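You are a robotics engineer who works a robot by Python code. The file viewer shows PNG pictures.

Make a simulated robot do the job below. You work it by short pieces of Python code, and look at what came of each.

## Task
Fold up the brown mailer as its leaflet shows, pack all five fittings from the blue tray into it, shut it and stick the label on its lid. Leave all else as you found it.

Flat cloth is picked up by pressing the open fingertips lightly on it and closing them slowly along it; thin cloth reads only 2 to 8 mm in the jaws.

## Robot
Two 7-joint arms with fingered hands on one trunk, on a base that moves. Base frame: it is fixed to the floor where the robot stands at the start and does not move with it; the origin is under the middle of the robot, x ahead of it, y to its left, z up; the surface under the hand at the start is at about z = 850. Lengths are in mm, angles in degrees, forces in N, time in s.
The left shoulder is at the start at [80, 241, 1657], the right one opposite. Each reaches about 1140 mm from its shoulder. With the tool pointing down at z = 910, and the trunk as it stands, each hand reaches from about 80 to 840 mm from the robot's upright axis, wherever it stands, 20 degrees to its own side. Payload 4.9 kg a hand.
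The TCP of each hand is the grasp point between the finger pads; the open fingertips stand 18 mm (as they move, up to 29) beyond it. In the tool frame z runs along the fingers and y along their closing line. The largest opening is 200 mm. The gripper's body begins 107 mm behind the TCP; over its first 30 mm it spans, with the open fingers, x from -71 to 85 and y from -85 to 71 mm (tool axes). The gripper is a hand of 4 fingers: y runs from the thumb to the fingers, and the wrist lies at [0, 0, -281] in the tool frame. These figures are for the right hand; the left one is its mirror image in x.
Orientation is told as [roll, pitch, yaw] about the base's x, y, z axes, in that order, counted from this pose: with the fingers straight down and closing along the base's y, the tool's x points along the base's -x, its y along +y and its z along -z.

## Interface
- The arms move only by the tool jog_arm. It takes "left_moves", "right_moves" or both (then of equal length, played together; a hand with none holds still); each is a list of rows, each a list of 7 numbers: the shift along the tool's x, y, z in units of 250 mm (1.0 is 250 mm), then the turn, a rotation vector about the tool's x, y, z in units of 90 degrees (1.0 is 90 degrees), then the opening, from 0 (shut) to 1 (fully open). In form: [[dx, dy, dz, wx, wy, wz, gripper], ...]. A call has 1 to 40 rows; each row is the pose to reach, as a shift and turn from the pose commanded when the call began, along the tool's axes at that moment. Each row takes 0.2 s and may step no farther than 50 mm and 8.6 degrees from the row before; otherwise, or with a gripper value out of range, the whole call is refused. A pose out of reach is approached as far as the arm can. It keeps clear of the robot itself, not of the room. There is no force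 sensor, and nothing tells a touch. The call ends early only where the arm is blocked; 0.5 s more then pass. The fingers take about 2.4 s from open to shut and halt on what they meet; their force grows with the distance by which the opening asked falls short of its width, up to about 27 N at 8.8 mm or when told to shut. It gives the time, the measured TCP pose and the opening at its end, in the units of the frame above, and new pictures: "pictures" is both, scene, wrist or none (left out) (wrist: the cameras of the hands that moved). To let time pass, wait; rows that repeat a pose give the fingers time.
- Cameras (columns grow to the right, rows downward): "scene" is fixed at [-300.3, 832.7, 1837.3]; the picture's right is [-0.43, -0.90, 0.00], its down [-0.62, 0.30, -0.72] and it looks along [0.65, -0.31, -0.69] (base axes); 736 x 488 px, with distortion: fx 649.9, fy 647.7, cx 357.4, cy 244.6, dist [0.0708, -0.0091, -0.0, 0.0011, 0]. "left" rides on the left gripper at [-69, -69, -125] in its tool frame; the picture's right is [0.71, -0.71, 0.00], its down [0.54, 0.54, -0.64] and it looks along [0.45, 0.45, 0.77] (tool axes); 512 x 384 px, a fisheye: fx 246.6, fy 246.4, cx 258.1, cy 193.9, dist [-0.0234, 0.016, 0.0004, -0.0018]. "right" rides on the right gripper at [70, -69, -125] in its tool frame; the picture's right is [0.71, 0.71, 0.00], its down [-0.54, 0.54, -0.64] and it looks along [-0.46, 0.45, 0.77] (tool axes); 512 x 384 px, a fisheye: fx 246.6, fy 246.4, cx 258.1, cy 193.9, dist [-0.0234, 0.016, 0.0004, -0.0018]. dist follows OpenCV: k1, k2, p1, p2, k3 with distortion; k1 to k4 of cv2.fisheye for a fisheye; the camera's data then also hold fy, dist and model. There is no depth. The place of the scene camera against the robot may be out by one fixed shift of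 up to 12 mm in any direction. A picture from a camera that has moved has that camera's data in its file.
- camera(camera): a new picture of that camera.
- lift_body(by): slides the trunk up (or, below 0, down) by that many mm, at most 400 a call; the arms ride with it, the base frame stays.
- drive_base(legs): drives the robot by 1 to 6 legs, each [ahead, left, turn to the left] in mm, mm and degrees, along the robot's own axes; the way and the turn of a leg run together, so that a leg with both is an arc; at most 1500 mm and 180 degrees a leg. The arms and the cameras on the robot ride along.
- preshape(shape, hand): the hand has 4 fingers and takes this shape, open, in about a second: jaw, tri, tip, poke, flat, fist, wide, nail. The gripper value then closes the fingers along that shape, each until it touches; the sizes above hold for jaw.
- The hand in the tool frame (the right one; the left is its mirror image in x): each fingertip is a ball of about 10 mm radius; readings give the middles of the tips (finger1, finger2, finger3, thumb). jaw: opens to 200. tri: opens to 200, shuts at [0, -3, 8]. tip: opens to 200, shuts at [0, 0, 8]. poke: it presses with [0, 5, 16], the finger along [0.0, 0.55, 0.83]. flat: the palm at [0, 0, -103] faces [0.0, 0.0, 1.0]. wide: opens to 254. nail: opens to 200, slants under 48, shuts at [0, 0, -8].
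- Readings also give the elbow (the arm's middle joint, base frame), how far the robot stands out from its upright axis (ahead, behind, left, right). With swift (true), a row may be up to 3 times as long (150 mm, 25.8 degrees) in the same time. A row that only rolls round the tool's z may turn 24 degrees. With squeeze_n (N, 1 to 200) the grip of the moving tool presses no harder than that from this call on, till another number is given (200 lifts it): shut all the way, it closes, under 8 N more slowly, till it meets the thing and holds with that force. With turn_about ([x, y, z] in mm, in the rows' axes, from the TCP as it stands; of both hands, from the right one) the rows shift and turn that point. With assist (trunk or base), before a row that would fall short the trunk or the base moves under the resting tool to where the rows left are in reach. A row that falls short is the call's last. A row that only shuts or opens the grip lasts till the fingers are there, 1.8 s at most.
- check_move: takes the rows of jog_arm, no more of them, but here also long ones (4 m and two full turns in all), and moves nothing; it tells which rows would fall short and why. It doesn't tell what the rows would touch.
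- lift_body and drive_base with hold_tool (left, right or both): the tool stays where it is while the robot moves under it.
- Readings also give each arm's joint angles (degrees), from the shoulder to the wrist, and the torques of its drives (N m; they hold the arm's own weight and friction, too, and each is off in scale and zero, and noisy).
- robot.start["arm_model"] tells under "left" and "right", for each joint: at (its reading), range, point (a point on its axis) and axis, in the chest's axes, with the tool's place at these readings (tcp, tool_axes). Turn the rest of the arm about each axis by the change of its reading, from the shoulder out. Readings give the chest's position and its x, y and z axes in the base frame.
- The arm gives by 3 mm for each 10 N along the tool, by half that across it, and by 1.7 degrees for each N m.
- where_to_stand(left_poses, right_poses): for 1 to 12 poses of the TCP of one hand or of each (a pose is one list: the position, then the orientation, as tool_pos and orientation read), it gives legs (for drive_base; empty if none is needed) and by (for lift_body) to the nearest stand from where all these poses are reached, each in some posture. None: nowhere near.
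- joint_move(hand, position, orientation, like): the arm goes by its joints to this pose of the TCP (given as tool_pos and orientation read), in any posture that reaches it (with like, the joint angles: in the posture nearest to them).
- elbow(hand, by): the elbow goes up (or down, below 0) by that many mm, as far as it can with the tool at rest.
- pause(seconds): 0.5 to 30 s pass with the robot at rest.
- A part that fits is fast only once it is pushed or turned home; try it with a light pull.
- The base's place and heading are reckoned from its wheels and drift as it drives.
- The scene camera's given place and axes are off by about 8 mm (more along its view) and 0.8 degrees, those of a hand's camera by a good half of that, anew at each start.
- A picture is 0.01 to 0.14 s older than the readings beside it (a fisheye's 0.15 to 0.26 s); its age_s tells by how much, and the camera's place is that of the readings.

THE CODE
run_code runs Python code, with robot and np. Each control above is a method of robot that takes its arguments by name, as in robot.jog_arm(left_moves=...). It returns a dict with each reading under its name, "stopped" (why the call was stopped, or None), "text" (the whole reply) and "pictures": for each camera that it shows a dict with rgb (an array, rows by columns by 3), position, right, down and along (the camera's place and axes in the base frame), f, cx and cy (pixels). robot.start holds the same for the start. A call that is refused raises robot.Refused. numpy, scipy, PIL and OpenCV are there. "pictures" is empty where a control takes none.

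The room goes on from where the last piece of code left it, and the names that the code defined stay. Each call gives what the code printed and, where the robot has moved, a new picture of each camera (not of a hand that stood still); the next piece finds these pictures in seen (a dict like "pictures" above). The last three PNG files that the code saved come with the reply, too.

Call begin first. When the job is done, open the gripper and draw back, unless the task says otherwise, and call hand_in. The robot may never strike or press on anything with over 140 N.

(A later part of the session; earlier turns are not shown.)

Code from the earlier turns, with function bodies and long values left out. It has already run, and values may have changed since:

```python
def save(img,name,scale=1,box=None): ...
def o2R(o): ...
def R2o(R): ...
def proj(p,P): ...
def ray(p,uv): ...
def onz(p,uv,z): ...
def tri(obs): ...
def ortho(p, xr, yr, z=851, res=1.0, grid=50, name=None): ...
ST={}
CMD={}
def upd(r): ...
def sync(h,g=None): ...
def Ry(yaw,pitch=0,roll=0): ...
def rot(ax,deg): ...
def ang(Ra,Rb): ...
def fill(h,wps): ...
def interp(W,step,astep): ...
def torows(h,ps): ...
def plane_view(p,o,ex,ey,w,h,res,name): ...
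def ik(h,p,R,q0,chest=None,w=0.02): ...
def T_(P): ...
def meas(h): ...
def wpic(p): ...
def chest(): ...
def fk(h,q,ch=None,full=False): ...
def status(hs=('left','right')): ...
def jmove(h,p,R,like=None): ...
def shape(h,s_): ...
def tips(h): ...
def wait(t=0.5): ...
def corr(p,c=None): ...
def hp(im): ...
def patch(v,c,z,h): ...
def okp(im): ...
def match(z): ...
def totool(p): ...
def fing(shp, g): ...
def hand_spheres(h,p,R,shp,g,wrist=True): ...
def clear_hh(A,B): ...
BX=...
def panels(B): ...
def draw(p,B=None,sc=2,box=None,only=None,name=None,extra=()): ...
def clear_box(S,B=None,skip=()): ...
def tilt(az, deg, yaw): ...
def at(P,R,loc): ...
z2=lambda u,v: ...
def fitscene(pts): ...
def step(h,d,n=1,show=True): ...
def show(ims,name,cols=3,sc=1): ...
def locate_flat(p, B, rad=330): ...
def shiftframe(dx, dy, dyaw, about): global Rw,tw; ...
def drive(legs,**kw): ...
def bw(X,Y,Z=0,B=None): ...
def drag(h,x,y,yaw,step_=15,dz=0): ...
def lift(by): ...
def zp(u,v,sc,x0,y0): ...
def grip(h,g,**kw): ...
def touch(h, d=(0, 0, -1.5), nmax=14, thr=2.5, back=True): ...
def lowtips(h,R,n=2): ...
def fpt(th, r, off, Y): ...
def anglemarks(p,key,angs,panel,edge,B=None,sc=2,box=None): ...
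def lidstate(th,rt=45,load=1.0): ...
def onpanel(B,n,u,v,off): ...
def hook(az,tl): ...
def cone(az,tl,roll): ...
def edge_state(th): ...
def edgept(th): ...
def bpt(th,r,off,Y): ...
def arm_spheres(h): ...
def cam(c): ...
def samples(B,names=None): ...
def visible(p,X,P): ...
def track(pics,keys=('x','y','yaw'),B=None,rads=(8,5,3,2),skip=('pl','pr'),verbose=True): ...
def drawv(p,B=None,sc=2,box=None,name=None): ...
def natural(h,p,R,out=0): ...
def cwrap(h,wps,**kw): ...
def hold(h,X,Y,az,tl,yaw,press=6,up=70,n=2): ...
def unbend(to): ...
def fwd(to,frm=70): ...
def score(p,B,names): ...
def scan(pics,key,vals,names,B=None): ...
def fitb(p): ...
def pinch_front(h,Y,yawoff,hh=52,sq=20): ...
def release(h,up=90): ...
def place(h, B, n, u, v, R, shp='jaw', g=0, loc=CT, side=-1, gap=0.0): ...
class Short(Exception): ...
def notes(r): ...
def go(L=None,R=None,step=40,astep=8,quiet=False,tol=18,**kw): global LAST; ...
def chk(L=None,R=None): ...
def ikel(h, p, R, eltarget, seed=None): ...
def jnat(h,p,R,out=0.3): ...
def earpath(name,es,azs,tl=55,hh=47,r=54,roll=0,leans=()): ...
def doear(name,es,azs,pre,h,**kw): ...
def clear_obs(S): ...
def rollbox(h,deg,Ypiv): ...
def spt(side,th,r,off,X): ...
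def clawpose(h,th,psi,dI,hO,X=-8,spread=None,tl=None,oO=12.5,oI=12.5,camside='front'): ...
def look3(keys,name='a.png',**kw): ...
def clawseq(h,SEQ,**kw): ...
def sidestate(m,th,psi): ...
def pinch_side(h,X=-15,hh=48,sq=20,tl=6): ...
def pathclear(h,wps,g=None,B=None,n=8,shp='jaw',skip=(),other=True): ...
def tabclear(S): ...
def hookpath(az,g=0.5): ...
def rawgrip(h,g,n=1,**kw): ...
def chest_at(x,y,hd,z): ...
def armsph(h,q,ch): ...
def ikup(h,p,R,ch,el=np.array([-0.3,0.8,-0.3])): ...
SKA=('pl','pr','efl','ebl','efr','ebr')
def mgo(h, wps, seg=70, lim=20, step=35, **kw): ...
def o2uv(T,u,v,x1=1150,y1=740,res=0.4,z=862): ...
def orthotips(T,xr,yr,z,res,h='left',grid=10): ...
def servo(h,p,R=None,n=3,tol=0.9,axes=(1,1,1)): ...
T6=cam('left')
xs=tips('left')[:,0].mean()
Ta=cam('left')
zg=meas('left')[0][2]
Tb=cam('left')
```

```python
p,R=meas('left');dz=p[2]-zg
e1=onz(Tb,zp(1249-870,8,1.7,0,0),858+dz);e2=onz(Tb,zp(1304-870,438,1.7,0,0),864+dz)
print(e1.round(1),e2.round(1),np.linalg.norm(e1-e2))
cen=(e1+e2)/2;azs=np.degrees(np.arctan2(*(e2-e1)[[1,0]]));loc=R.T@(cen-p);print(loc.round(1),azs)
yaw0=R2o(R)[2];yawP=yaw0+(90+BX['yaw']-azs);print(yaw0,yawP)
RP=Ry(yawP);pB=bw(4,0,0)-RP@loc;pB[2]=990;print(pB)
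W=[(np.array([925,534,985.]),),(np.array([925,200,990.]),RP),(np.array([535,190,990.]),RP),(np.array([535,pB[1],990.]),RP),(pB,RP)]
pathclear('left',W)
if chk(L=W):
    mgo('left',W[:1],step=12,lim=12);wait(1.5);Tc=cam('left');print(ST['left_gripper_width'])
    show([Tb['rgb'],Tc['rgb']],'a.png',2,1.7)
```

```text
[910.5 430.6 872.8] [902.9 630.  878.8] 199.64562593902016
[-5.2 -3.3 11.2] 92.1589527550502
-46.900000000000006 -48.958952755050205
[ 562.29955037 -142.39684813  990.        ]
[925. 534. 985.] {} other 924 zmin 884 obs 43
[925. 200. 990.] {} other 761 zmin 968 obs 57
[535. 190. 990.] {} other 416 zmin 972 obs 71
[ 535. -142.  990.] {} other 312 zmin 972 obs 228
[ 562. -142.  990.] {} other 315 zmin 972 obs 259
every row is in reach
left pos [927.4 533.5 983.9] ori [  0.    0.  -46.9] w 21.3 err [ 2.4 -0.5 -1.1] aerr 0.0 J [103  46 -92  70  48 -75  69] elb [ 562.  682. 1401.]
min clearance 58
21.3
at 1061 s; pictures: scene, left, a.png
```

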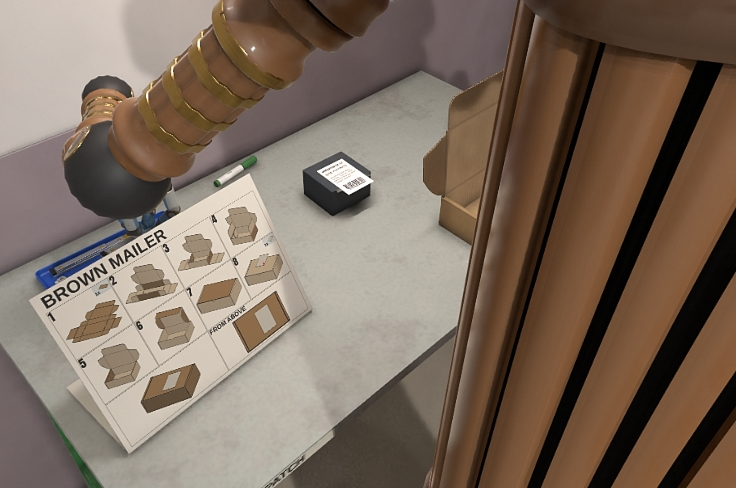

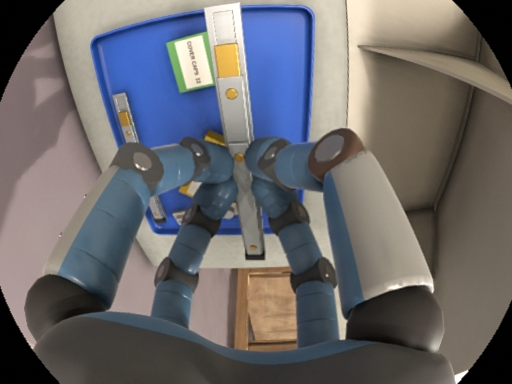

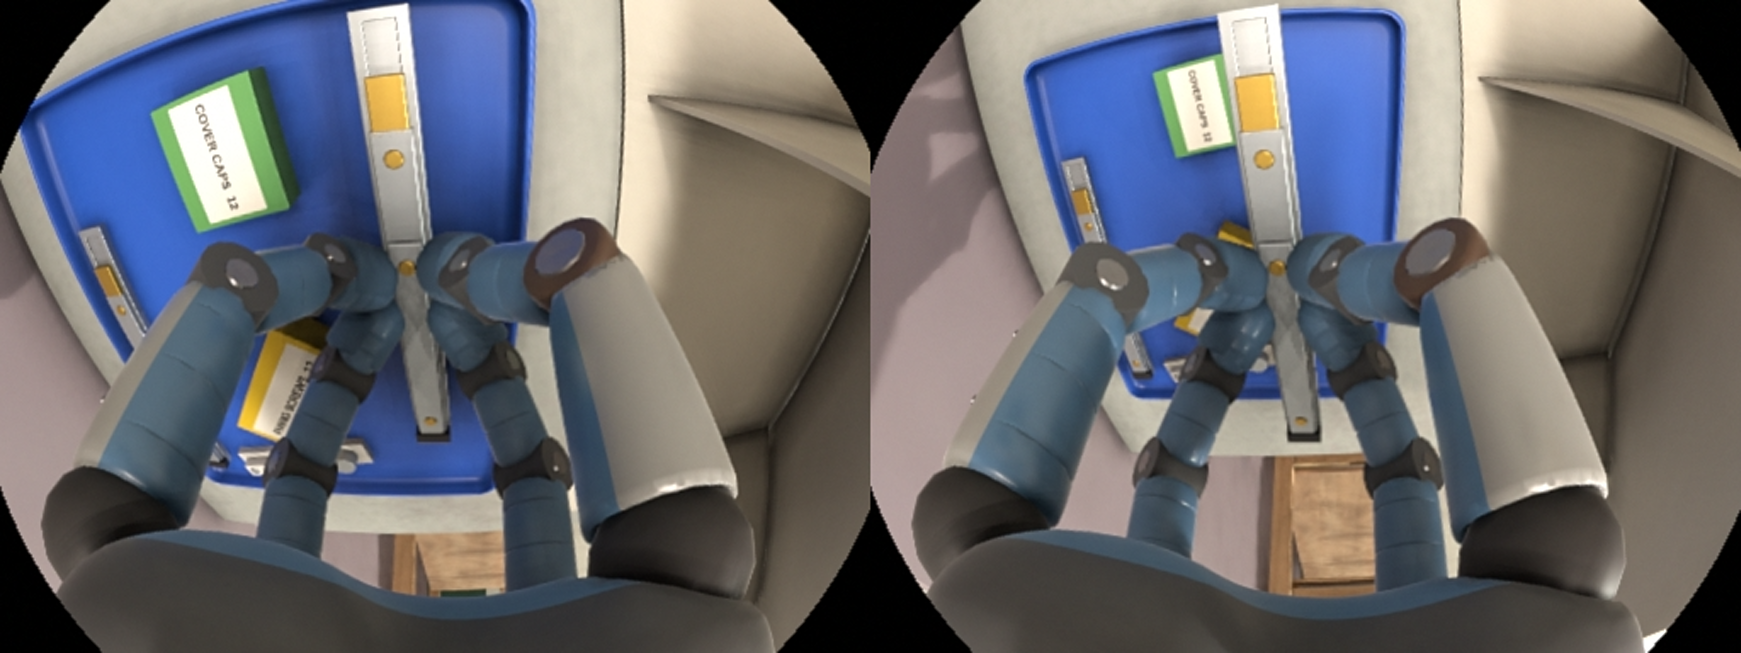

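```python
mgo('left',[W[1],(np.array([700,195,1000.]),RP),(np.array([535,190,1080.]),RP)],step=18,seg=100)
lift(-90);status(['left'])
W2=[(np.array([535,pB[1],985.]),RP),(np.r_[pB[:2],960],RP),(np.r_[pB[:2],872],RP)]
pathclear('left',W2,g=0.1)
if chk(L=W2):
    mgo('left',W2[:2],step=18,seg=100);wait(0.7);Tc=cam('left');track([Tc],['x','y','yaw'],skip=SKA)
    show([drawv(Tc,sc=2)],'a.png',1)
```

```text
left pos [ 537.4  190.5 1077.9] ori [  0.   -0.1 -48.7] w 21.2 err [ 2.4  0.5 -2.1] aerr 0.3 J [  90   43 -125  122   34  -93  140] elb [ 570.  607. 1373.]
min clearance 62
left pos [537.4 189.3 988.4] ori [ -0.1   0.  -48.7] w 21.2 err [0. 0. 0.] aerr 0.0 J [  90   43 -124  122   34  -93  140] elb [ 572.  608. 1280.]
[ 535. -142.  985.] {} other 295 zmin 967 obs 227
[ 562. -142.  960.] {'lid': 23.6, 't': 23.6} other 299 zmin 942 obs 249
[ 562. -142.  872.] {'lid': 14.4, 't': 23.5, 'base': 2.5} other 328 zmin 854 obs 235
every row is in reach
left pos [ 562.7 -141.   957.8] ori [  0.2  -0.1 -49.2] w 21.2 err [ 0.4  1.4 -2.2] aerr 0.3 J [ 24  44 -77  72  42 -86 138] elb [ 580.  273. 1302.]
min clearance 173
{'x': 563.1, 'y': -149.8, 'yaw': 0.6} n 105 med 0.31
at 1086 s; pictures: scene, right, left, a.png
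```

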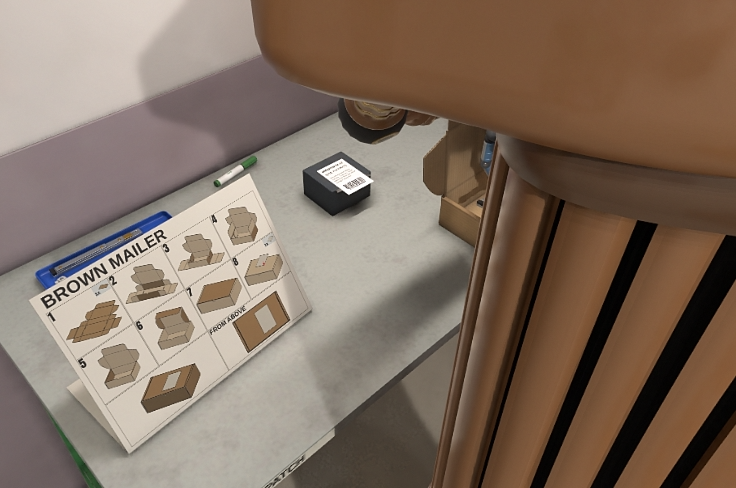

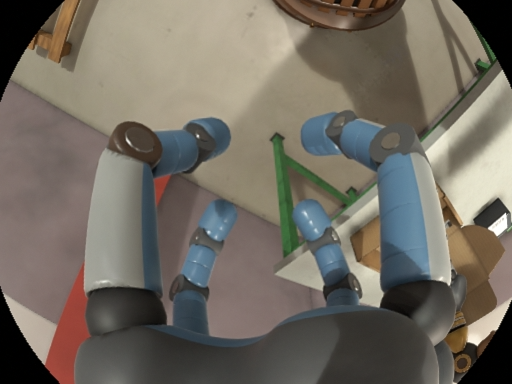

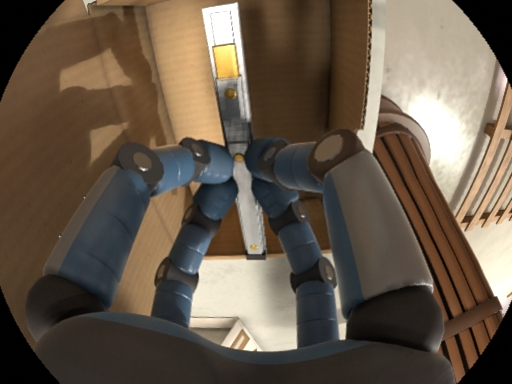

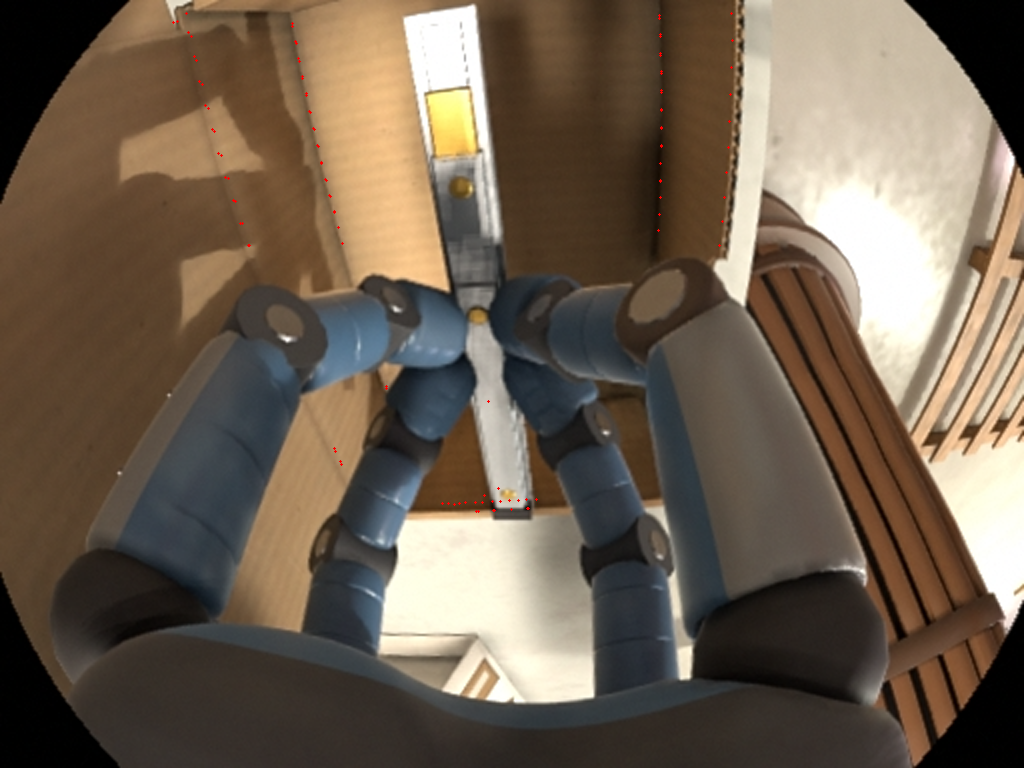

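```python
BX.update(x=561.5,y=-149.5,yaw=0.3)
pB=bw(6,0,0)-RP@loc
def setdown(h,xy,z0,z1,nmax=10):
    mgo(h,[(np.r_[xy,z0+25],)],step=15);servo(h,np.r_[xy,z0+25],axes=(1,1,0),n=2,tol=1.2)
    cwrap(h,[(np.r_[CMD[h][0][:2],z0],)],step=8,quiet=True)
    for i in range(nmax):
        step(h,[0,0,-1.5],1,show=False);e=meas(h)[0]-CMD[h][0]
        if e[2]>1.8 and meas(h)[0][2]<z1+4: break
    print('down',meas(h)[0].round(1),e.round(1),tips(h)[:,2])
setdown('left',pB[:2],879,871)
step('left',[0,0,1.5],1,False)
grip('left',0.22,squeeze_n=200)
cwrap('left',[(CMD['left'][0]+[0,0,25],)],step=8,quiet=True);cwrap('left',[(CMD['left'][0]+[-12,0,70],)],step=20,quiet=True)
wait(0.6);Tc=cam('left');show([drawv(Tc,sc=2)],'a.png',1)
```

```text
left pos [ 566.6 -143.9  902.7] ori [  0.2  -0.1 -49.2] w 21.2 err [-0.  -0.6 -1.3] aerr 0.3 J [ 20  42 -75  63  41 -79 134] elb [ 560.  261. 1296.]
min clearance 225
down [ 566.5 -142.8  872.1] [-0.1  0.6  2.1] [866.5 866.6 866.7 865.6]
left width 45.1
at 1096 s; pictures: scene, left, a.png
```

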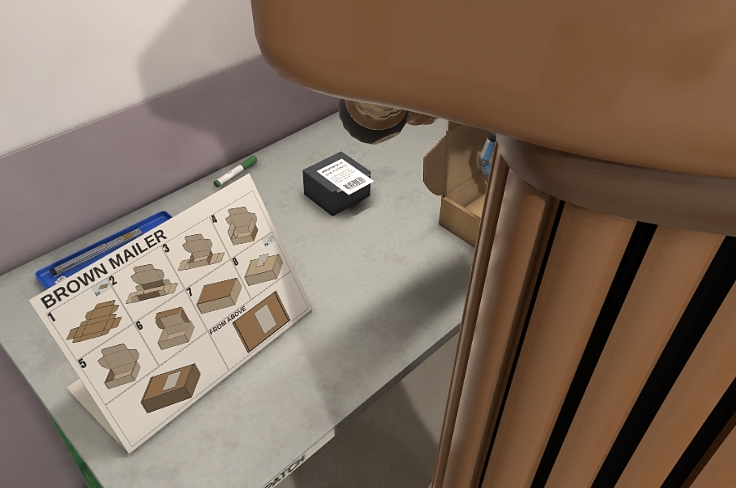

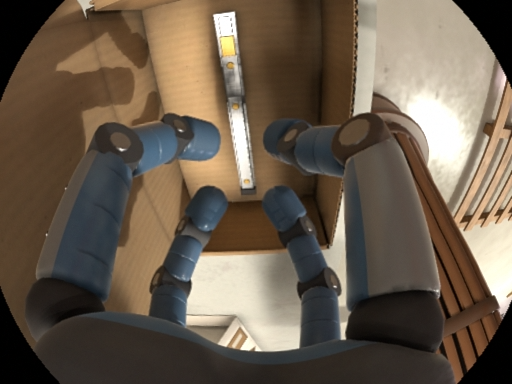

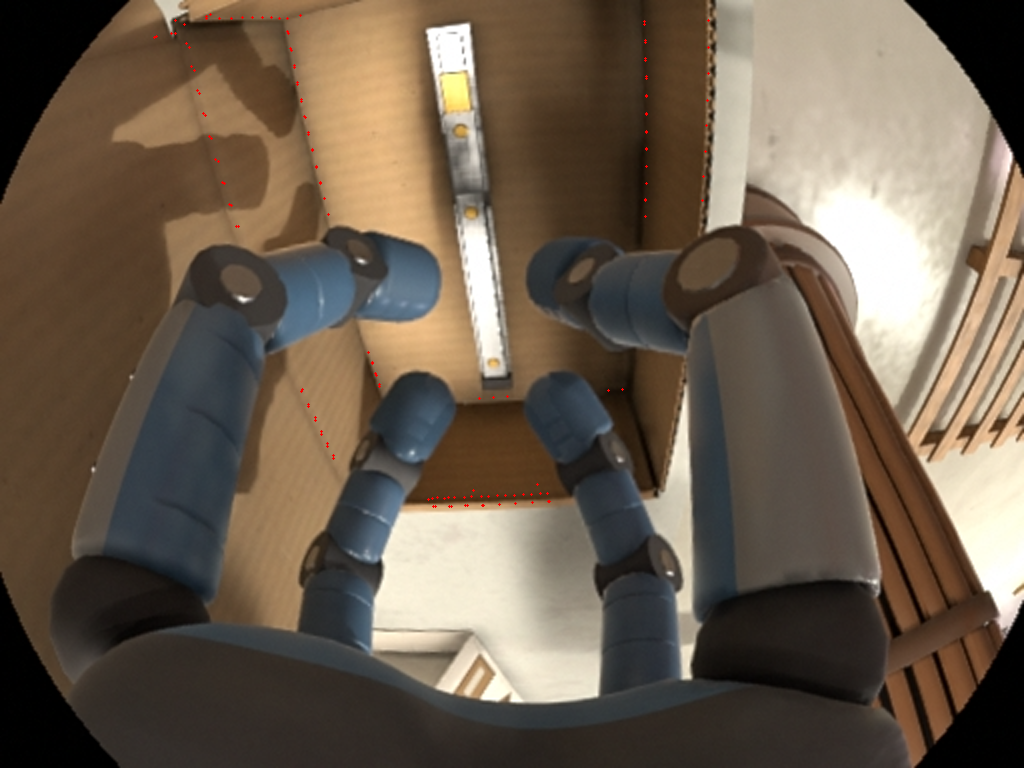

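```python
g_=0.14;r_=10+100*g_;WP=[]
for X,tl in((-19,17),(-8,20),(5,24),(17,27)):
    R=tilt(180+BX['yaw'],tl,-45+BX['yaw']);tp=np.array([[-r_,0,8],[0,r_,8],[r_,0,8],[0,-r_,8]]);i=np.argsort((tp@R.T)[:,2])[:2]
    p=at(np.r_[bw(X,8,0)[:2],866.5],R,tp[i].mean(0));S=hand_spheres('left',p,R,'jaw',g_);WP.append((p,R,g_))
    print(X,p.round(),clear_box(S),((tp@R.T+p)[:,[0,2]]).round(1).tolist())
P0=[(WP[0][0]+[8,0,70],WP[0][1],g_),(WP[0][0]+[0,0,20],WP[0][1],g_)]
pathclear('left',P0+WP);chk(L=P0+WP)
```

```text
-19 [ 556. -142.  879.] {'base': 5.0, 'f': 5.4} [[575.0, 876.4], [574.8, 876.4], [542.4, 866.5], [542.5, 866.5]]
-8 [ 567. -141.  880.] {'base': 5.0, 'f': 12.3} [[585.4, 878.1], [585.3, 878.1], [553.4, 866.5], [553.5, 866.5]]
5 [ 579. -141.  881.] {'base': 5.0, 'f': 19.2} [[597.6, 880.3], [597.4, 880.3], [566.4, 866.5], [566.5, 866.5]]
17 [ 590. -141.  881.] {'base': 5.0, 'f': 20.8, 'b': 24.3} [[608.8, 881.9], [608.6, 881.9], [578.4, 866.5], [578.5, 866.5]]
[ 564. -142.  949.] {} other 265 zmin 926 obs 240
[ 556. -142.  899.] {'f': 9.1} other 252 zmin 876 obs 243
[ 556. -142.  879.] {'f': 5.4, 'base': 5.0} other 252 zmin 856 obs 241
[ 567. -141.  880.] {'base': 5.0, 'f': 6.3} other 249 zmin 856 obs 235
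[ 579. -141.  881.] {'base': 5.0, 'f': 13.2} other 243 zmin 856 obs 228
[ 590. -141.  881.] {'base': 5.0, 'f': 20.1, 'b': 24.3} other 242 zmin 856 obs 222
every row is in reach
at 1096 s; pictures: scene
```

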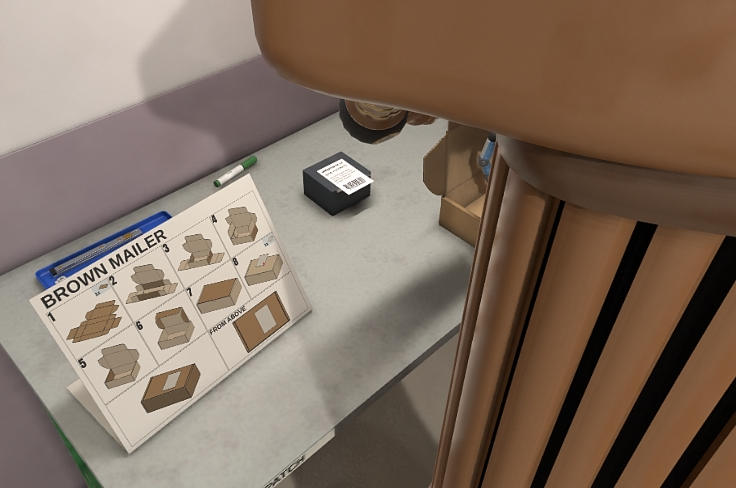

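```python
cwrap('left',P0[:1],step=20,quiet=True);grip('left',g_)
cwrap('left',P0[1:]+[(WP[0][0]+[0,0,2],WP[0][1])],step=10);print(tips('left'))
cwrap('left',[(w[0]+[0,0,1],w[1]) for w in WP[1:]],step=5,astep=2);print(tips('left'))
cwrap('left',[(WP[-1][0]+[-10,0,8],),(WP[-1][0]+[-15,0,85],),(np.array([545,-142,975.]),Ry(-45),0.25)],step=20)
wait(0.6);Tc=cam('left');show([drawv(Tc,sc=2)],'a.png',1)
```

```text
left width 26.0
left pos [ 558.1 -139.3  881.3] ori [ 12.2 -11.9 -45.9] w 28.0 err [1.7 2.2 0.2] aerr 0.1 J [ 17  41 -83  64  25 -80 152] elb [ 538.  253. 1286.]
[[ 576.7 -155.9  878.3]
 [ 575.9 -122.5  878.7]
 [ 545.2 -122.1  868.8]
 [ 544.6 -156.2  869. ]]
left pos [ 589.9 -139.3  882.6] ori [ 19.8 -18.8 -48.2] w 28.1 err [-0.   2.   0.3] aerr 0.2 J [ 15  42 -85  62  17 -81 157] elb [ 534.  245. 1288.]
[[ 608.7 -156.   882.9]
 [ 608.  -122.6  883.2]
 [ 579.2 -122.9  867.8]
 [ 579.9 -155.9  868.2]]
left pos [ 542.3 -140.7  975.8] ori [  0.   -0.1 -45.1] w 50.5 err [-2.7  1.3  0.8] aerr 0.1 J [ 24  42 -75  76  40 -89 143] elb [ 574.  275. 1298.]
at 1105 s; pictures: scene, left, a.png
```

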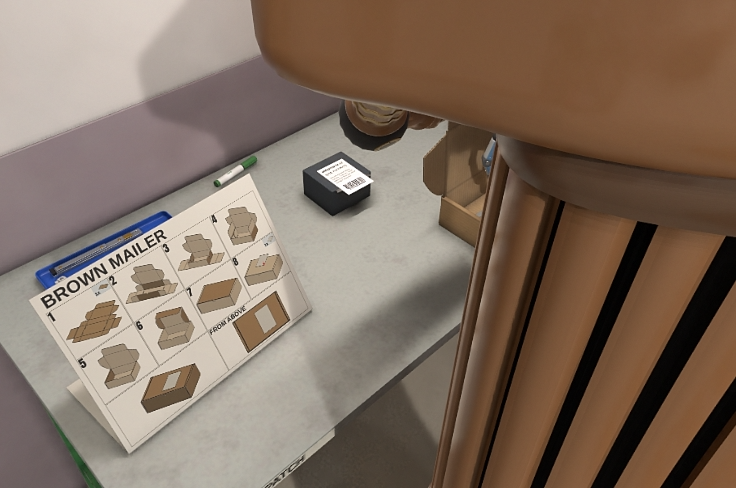

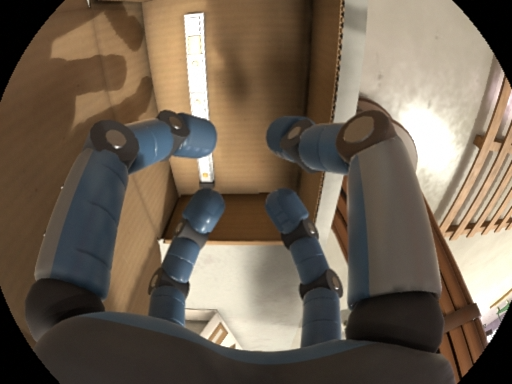

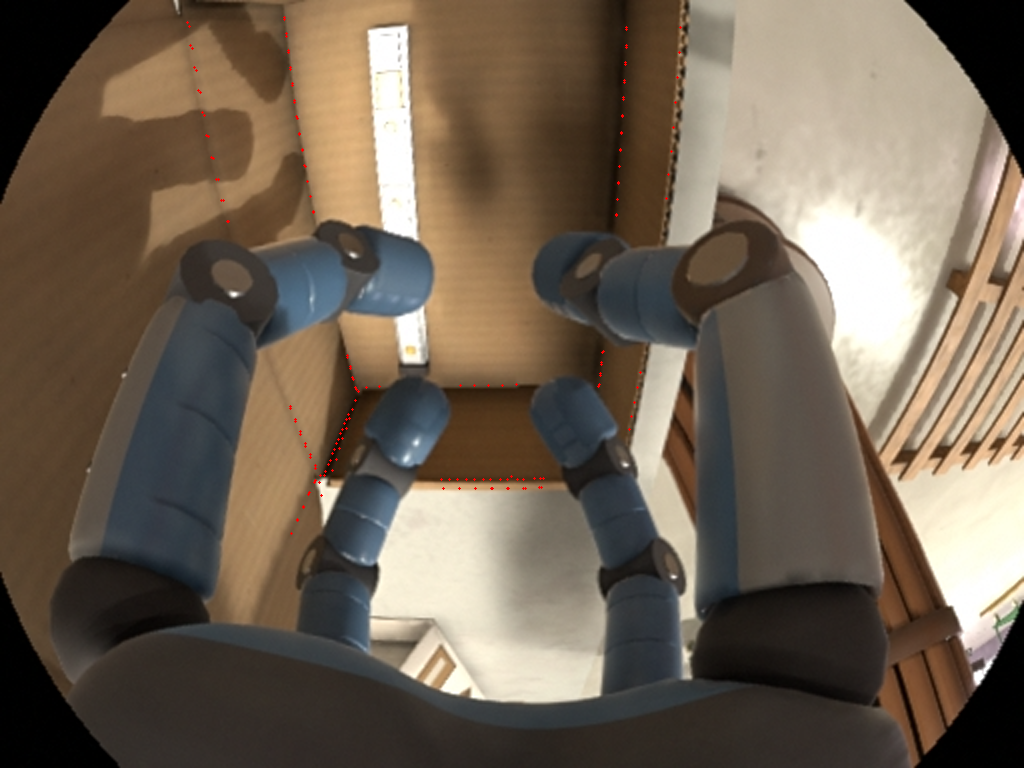

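```python
mgo('left',[(np.array([535,-130,1000.]),Ry(-45)),(np.array([545,170,1010.]),),(np.array([900,210,1050.]),)],seg=110)
lift(-55);status(['left'])
g_=0.14;r_=24;RD=tilt(180,15,-45);tp=np.array([[-r_,0,8],[0,r_,8],[r_,0,8],[0,-r_,8]]);i=np.argsort((tp@RD.T)[:,2])[:2];locD=tp[i].mean(0)
pD=at([1073,605,876],RD,locD);print(pD,clear_obs(hand_spheres('left',pD,RD,'jaw',g_)))
W=[(np.array([1000,350,980.]),Ry(-45),g_),(pD+[-15,0,60],RD,g_),(pD+[0,0,18],RD,g_)]
if chk(L=W):
    mgo('left',W,lim=10);grip('left',g_);wait(0.6);Tc=cam('left');print(tips('left'),clear_obs(arm_spheres('left')))
    show([Tc['rgb']],'b.png',1,2);show([orthotips(Tc,(1000,1110),(480,720),864,0.2)],'a.png',1)
```

```text
left pos [ 902.3  208.5 1047.2] ori [ -0.   -0.2 -45.1] w 51.0 err [ 2.3 -1.5 -2.8] aerr 0.2 J [ 75  54 -88  85  54 -89 107] elb [ 676.  559. 1364.]
min clearance 106
left pos [901.4 208.4 992.8] ori [ -0.   -0.2 -45.1] w 51.0 err [0. 0. 0.] aerr 0.0 J [ 75  55 -88  85  55 -88 107] elb [ 678.  560. 1311.]
[1087.32175248  605.          888.11971146] {'leaflet': 181, 'disp': 373, 'stand': 177, 'wall': 16}
every row is in reach
left pos [1088.4  602.1  908.2] ori [ 10.7 -10.4 -45.8] w 27.3 err [ 1.1 -2.9  2.1] aerr 0.2 J [ 95  56 -86  54  55 -59  63] elb [ 628.  676. 1318.]
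min clearance 15
left width 27.3
[[1104.5  583.9  905.1]
 [1104.6  617.9  905.1]
 [1072.1  618.7  896.1]
 [1073.5  584.8  896.6]] {'leaflet': 71, 'disp': 375, 'stand': 112, 'wall': 17}
at 1127 s; pictures: scene, right, left, b.png, a.png
```

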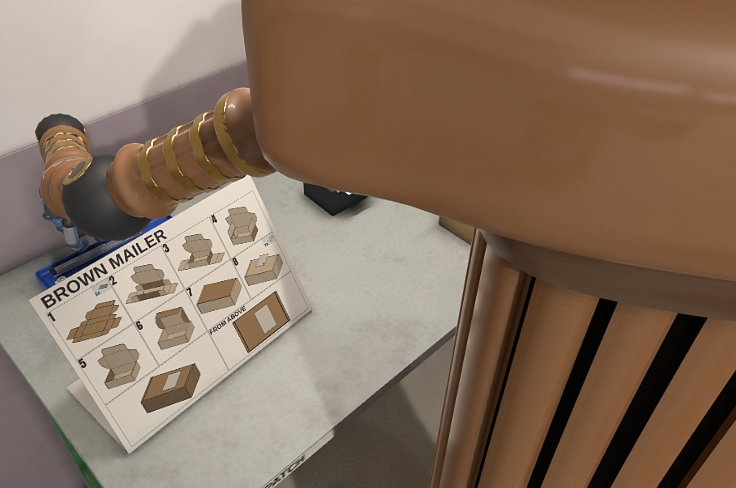

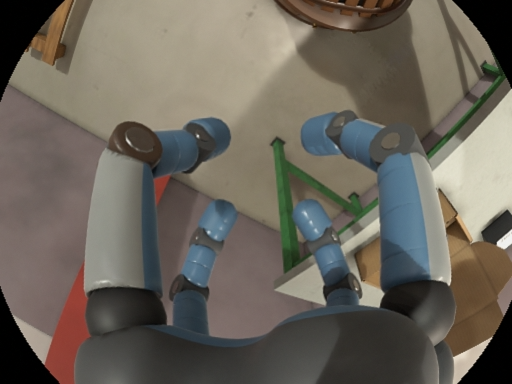

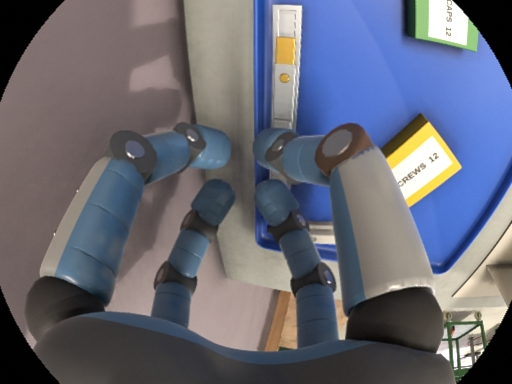

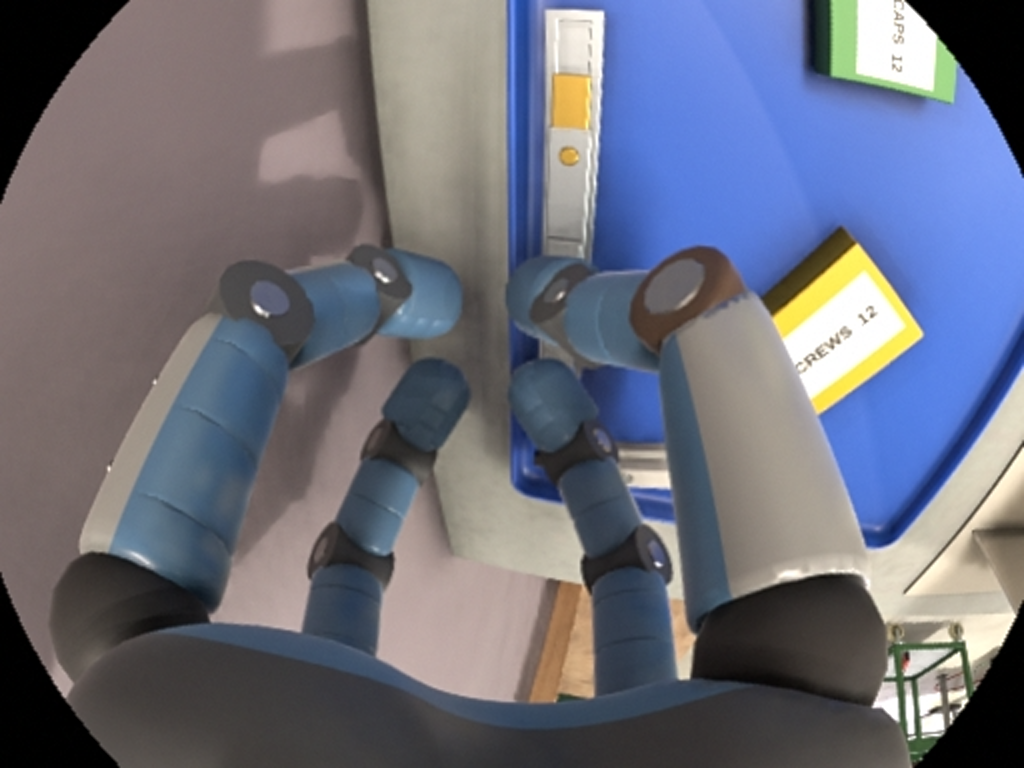

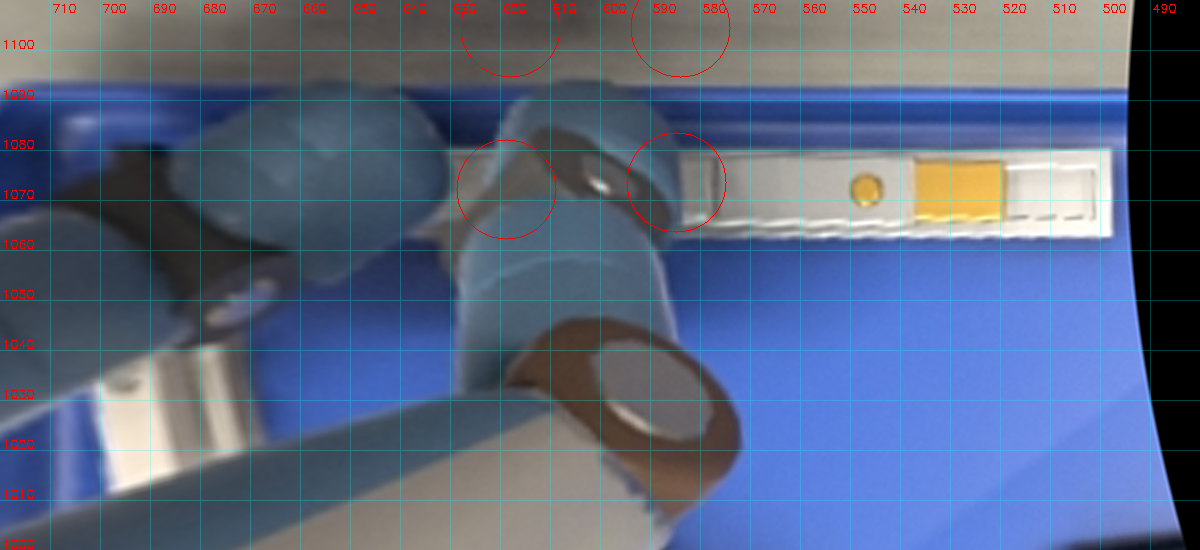

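```python
tg=pD+[3,3,8];cwrap('left',[(tg,)],quiet=True,step=6);print(servo('left',tg,axes=(1,1,0)))
for i in range(12):
    step('left',[0,0,-1.3],1);e=meas('left')[0]-CMD['left'][0]
    if e[2]>3.0: break
print(tips('left'))
cwrap('left',[(CMD['left'][0]+[-7,-20,0],)],step=3);wait(0.6);Tc=cam('left');print(tips('left'))
show([orthotips(Tc,(1000,1110),(440,680),864,0.2)],'a.png',1)
```

```text
[1089.62074075  607.76030821  897.        ]
[1090.3  608.   894.8] err [-0.8 -0.5  1.7] a 0.2 tipz [893.4 893.3 884.4 884.9] tq [-1.3 27.  10.   7.6  0.1  0.5  0.2]
[1090.3  608.   893.5] err [-0.8 -0.7  0.8] a 0.3 tipz [891.2 891.2 882.1 882.6] tq [-1.2 26.8 10.   8.3  0.1  0.5  0.3]
[1090.3  608.   892.2] err [-0.2  0.7  1.8] a 0.3 tipz [890.9 890.9 881.8 882.3] tq [-1.  27.3 10.7  8.4  0.2  0.4  0.1]
[1090.3  608.   890.9] err [ 0.3 -0.5  1.4] a 0.1 tipz [889.2 889.2 880.2 880.7] tq [-0.9 26.3 10.2  8.8  0.1  0.4  0.3]
[1090.3  608.   889.6] err [0.8 0.8 0.8] a 0.2 tipz [887.3 887.2 878.3 878.8] tq [-0.7 27.1  9.7  8.7  0.1  0.4  0.3]
[1090.3  608.   888.3] err [-0.5  0.3  1.6] a 0.2 tipz [886.8 886.7 877.8 878.3] tq [-0.9 27.4  9.9  8.   0.2  0.4  0.3]
[1090.3  608.   887. ] err [-0.5  0.4  2.9] a 0.2 tipz [886.8 886.7 877.8 878.3] tq [-1.2 27.2  9.7  7.8  0.3  0.4  0.2]
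[1090.3  608.   885.7] err [0.5 1.3 4.2] a 0.2 tipz [886.8 886.7 878.4 878.3] tq [-0.7 25.6  8.7  6.8 -0.1  0.1  0.2]
[[1108.6  591.7  886.8]
 [1108.8  625.7  886.7]
 [1077.2  626.7  878.4]
 [1077.7  592.6  878.3]]
left pos [1084.4  588.3  887.4] ori [ 10.8 -10.5 -45.9] w 28.8 err [1.1 0.3 1.7] aerr 0.1 J [ 93  55 -87  52  54 -57  64] elb [ 633.  662. 1310.]
[[1101.9  570.5  884.1]
 [1102.1  604.5  884.1]
 [1070.9  603.8  875.4]
 [1069.4  570.5  874.8]]
at 1134 s; pictures: scene, left, a.png
```

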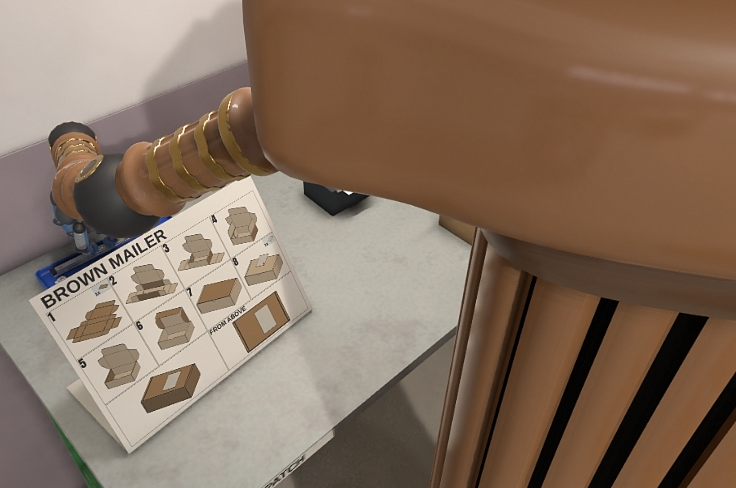

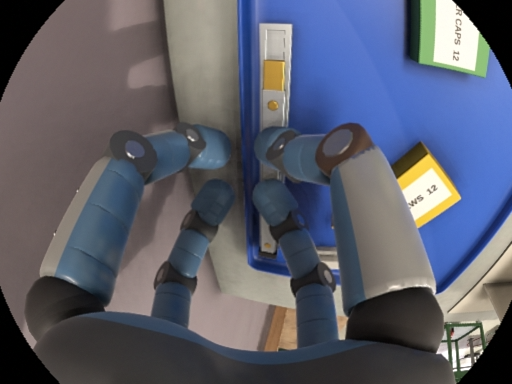

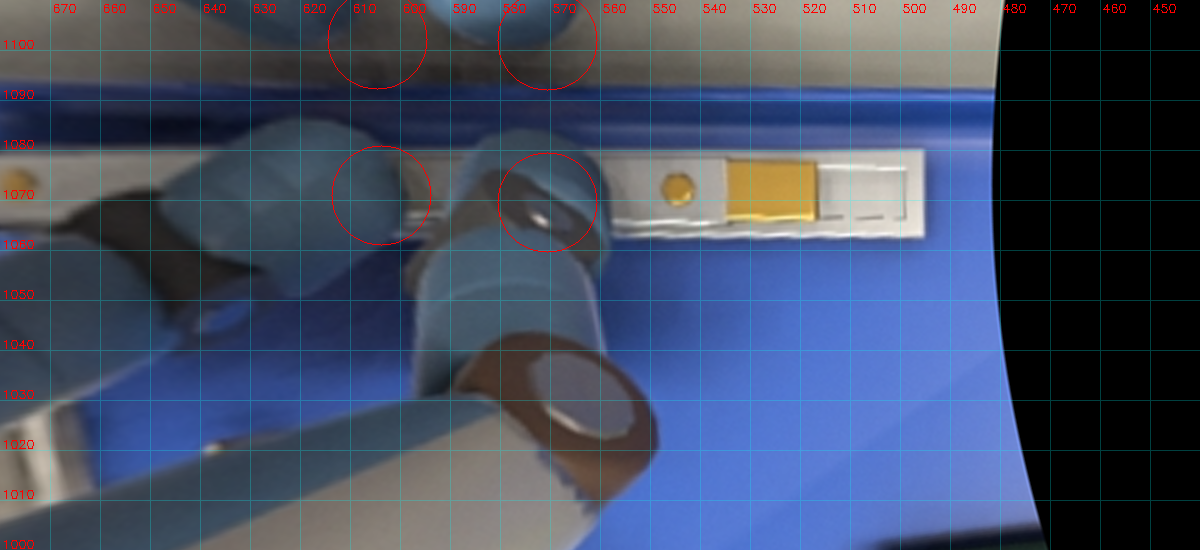

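```python
step('left',[0,0,8],1,False)
tg=pD+[8,6,5];cwrap('left',[(tg,)],quiet=True,step=8);print(servo('left',tg,axes=(1,1,0)))
for i in range(12):
    step('left',[0,0,-1.5],1);e=meas('left')[0]-CMD['left'][0]
    if e[2]>6.5: break
print(tips('left'))
cwrap('left',[(CMD['left'][0]+[-6,-14,0],)],step=3);wait(0.6);Tc=cam('left');print(tips('left'),np.round(ST['left_joint torques'],1))
show([orthotips(Tc,(1000,1110),(440,680),864,0.2)],'a.png',1)
```

```text
[1095.71943836  611.05361771  893.4       ]
[1095.3  611.   891.6] err [0.1 0.9 0.5] a 0.2 tipz [889.  888.9 880.3 879.8] tq [-0.7 26.8  9.5  8.   0.1  0.4  0.2]
[1095.3  611.   890.1] err [ 1.5  1.4 -0.2] a 0.2 tipz [886.8 886.8 878.1 877.5] tq [-0.6 27.1  9.8  8.   0.1  0.3  0.2]
[1095.3  611.   888.6] err [-1.8 -0.2 -0.4] a 0.2 tipz [885.1 885.1 876.4 875.8] tq [-0.3 27.5  9.3  8.   0.1  0.4  0.2]
[1095.3  611.   887.1] err [ 0.3  0.4 -0.4] a 0.2 tipz [883.6 883.6 874.9 874.1] tq [-0.7 26.2  9.2  8.1  0.2  0.3  0.2]
[1095.3  611.   885.6] err [-0.8  0.3  1.9] a 0.3 tipz [884.3 884.4 875.6 874.9] tq [-1.1 25.5  9.   6.6  0.2  0.2  0.2]
[1095.3  611.   884.1] err [-0.8  0.5  3.6] a 0.3 tipz [884.5 884.6 875.8 875.1] tq [-1.  25.9  8.6  6.2  0.2  0.2  0.2]
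[1095.3  611.   882.6] err [-0.9  0.4  4.9] a 0.3 tipz [884.3 884.4 875.6 874.9] tq [-1.3 23.3  8.1  6.3  0.4  0.2  0.1]
[1095.3  611.   881.1] err [-0.7  0.8  5.6] a 0.4 tipz [883.5 883.6 876.2 875.3] tq [-1.9 23.4  7.7  5.6  0.5  0.4  0.1]
[1095.3  611.   879.6] err [-0.9  1.4  6.9] a 0.4 tipz [883.3 883.4 875.1 873.1] tq [-1.5 22.6  6.6  5.5  0.3  0.5  0.2]
[[1112.3  594.9  883.3]
 [1112.4  628.9  883.4]
 [1080.8  627.3  875.1]
 [1079.8  594.8  873.1]]
left pos [1089.1  597.3  880. ] ori [ 10.9 -10.3 -46. ] w 27.3 err [-0.2  0.3  0.4] aerr 0.3 J [ 92  55 -87  49  56 -56  62] elb [ 634.  655. 1314.]
[[1106.7  579.9  876.9]
 [1106.9  613.9  876.9]
 [1074.7  615.1  868.1]
 [1074.3  580.6  868.2]] [-1.8 27.   9.8  7.2  0.2  0.4  0.1]
at 1144 s; pictures: scene, left, a.png
```

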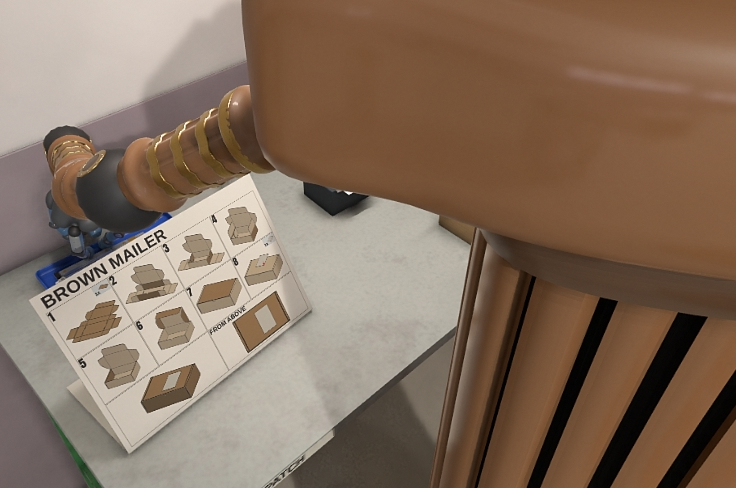

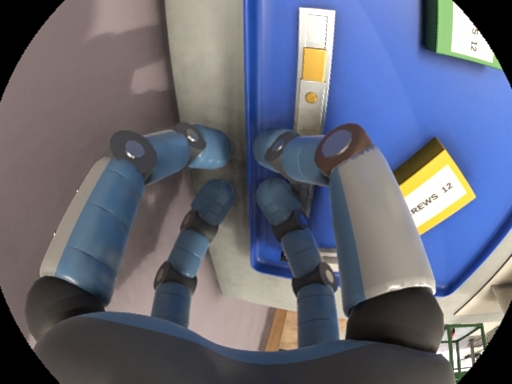

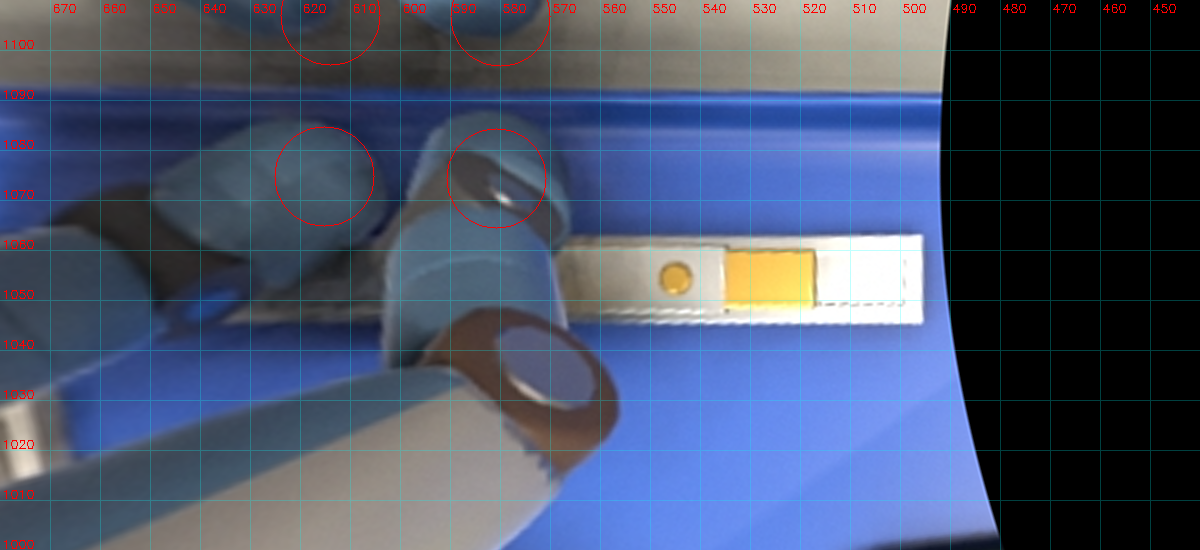

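```python
step('left',[1,0,10],1,False)
W=[(CMD['left'][0]+[0,0,20],),(np.array([1054,600,905.]),Ry(-45),0.2),(np.array([1054,600,872.]),Ry(-45),0.2)]
if chk(L=W):
    mgo('left',W[:2],lim=8,step=12);grip('left',0.2);print(servo('left',[1054,600,905]));wait(0.6);Tc=cam('left');print(tips('left'),clear_obs(arm_spheres('left')))
    show([Tc['rgb']],'b.png',1,2);show([orthotips(Tc,(990,1100),(480,720),864,0.2)],'a.png',1)
```

```text
every row is in reach
left pos [1054.5  599.   905.4] ori [ -0.2   0.3 -45. ] w 38.9 err [ 0.5 -1.   0.4] aerr 0.4 J [ 86  59 -83  41  64 -71  56] elb [ 670.  637. 1341.]
min clearance 13
left width 38.9
[1053.78988456  599.20403892  904.2       ]
[[1075.2  578.5  896.6]
 [1075.1  621.   896.7]
 [1033.1  620.6  896.5]
 [1032.3  578.1  895.6]] {'leaflet': 97, 'disp': 374, 'stand': 139, 'wall': 17}
at 1150 s; pictures: scene, left, b.png, a.png
```

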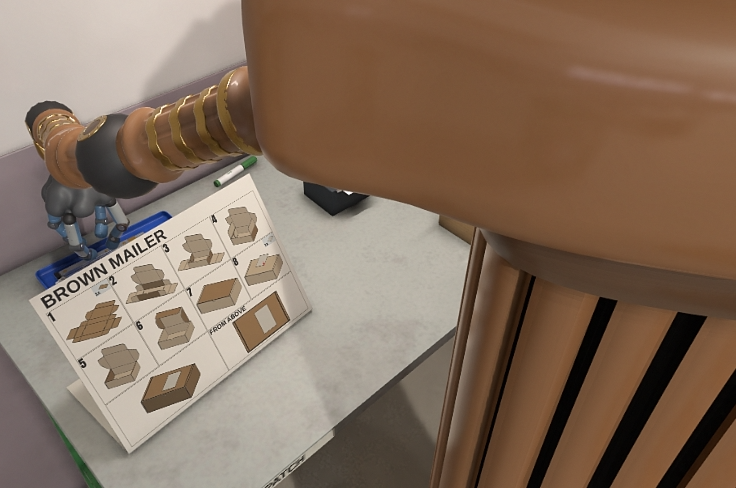

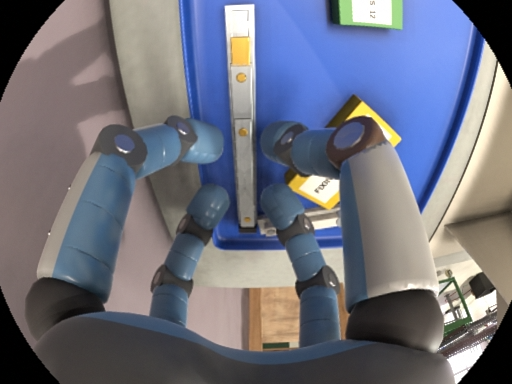

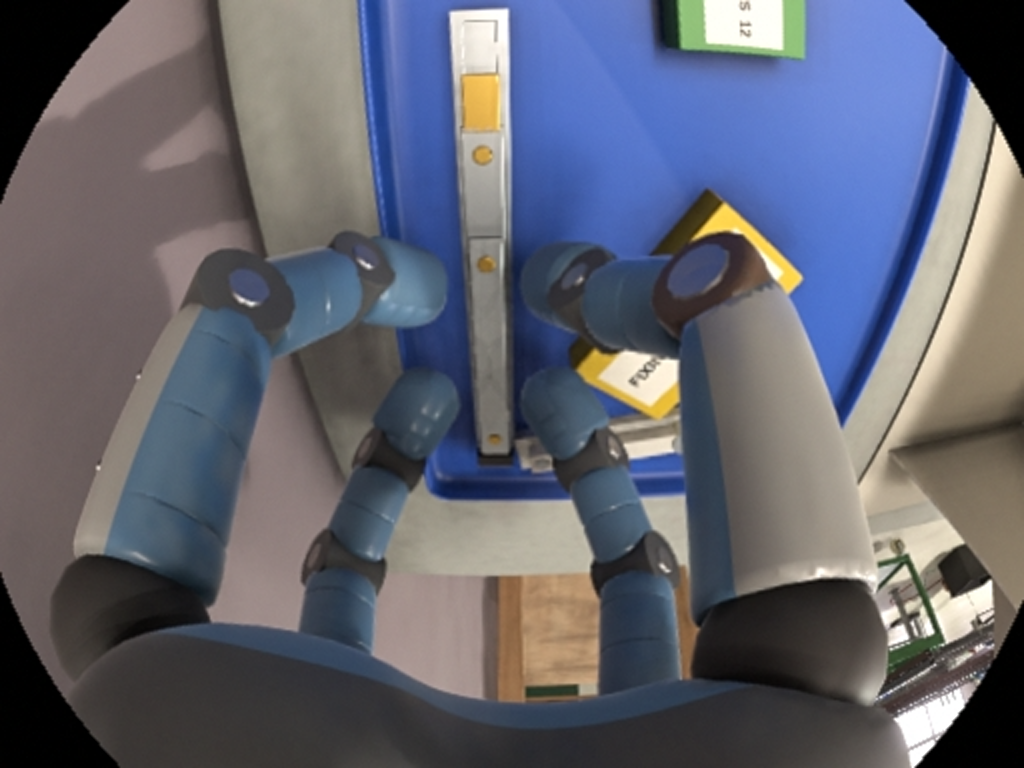

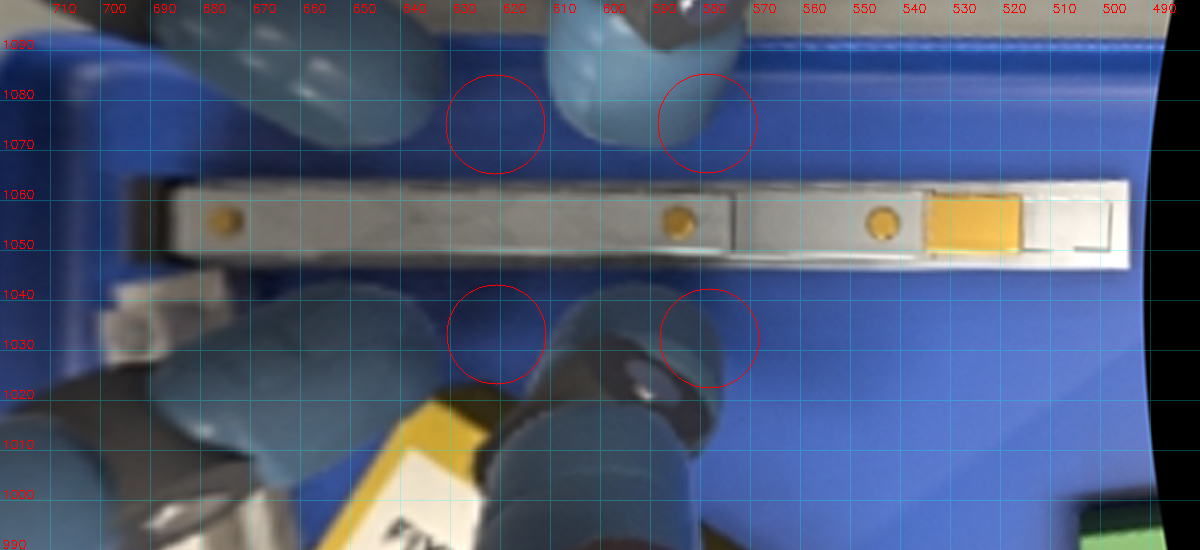

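```python
def pick(h,xy,z0=878,sq=14,zf=872.5,nmax=8):
    cwrap(h,[(np.r_[CMD[h][0][:2],z0+8],)],step=10,quiet=True);servo(h,np.r_[xy,0],axes=(1,1,0),n=2)
    cwrap(h,[(np.r_[CMD[h][0][:2],z0],)],step=5,quiet=True);servo(h,np.r_[xy,0],axes=(1,1,0),n=1)
    for i in range(nmax):
        step(h,[0,0,-1.5],1,show=False);e=meas(h)[0]-CMD[h][0]
        if e[2]>3.2 and meas(h)[0][2]<zf+3: break
    print('down',meas(h)[0].round(1),e.round(1),tips(h)[:,2])
    if meas(h)[0][2]>zf+3: raise Short('not down')
    grip(h,0.0,squeeze_n=sq);zg=meas(h)[0][2];print(ST[h+'_fingertips'],'grasp z',zg);Ta=cam(h)
    cwrap(h,[(np.r_[CMD[h][0][:2],zg+22],)],step=4,quiet=True);wait(0.6);Tb=cam(h);print(ST[h+'_gripper_width'],ST[h+'_fingertips'])
    show([Ta['rgb'],Tb['rgb']],'a.png',2,1.7);return zg,Ta,Tb
zg,Ta,Tb=pick('left',[1055.2,596.5])
```

```text
down [1057.1  597.1  874.4] [ 1.1 -0.7  3.9] [865.4 866.5 866.7 867. ]
left width 22.3
[[-16.6, 2.8, 6.6], [-3.1, 17.1, 5.8], [18.2, -3.7, 6.0], [-0.4, -18.0, 7.8]] grasp z 872.9
23.0 [[-16.0, 5.0, 5.9], [-3.5, 15.6, 6.4], [15.5, -5.8, 4.4], [0.7, -16.8, 5.2]]
at 1159 s; pictures: scene, left, a.png
```

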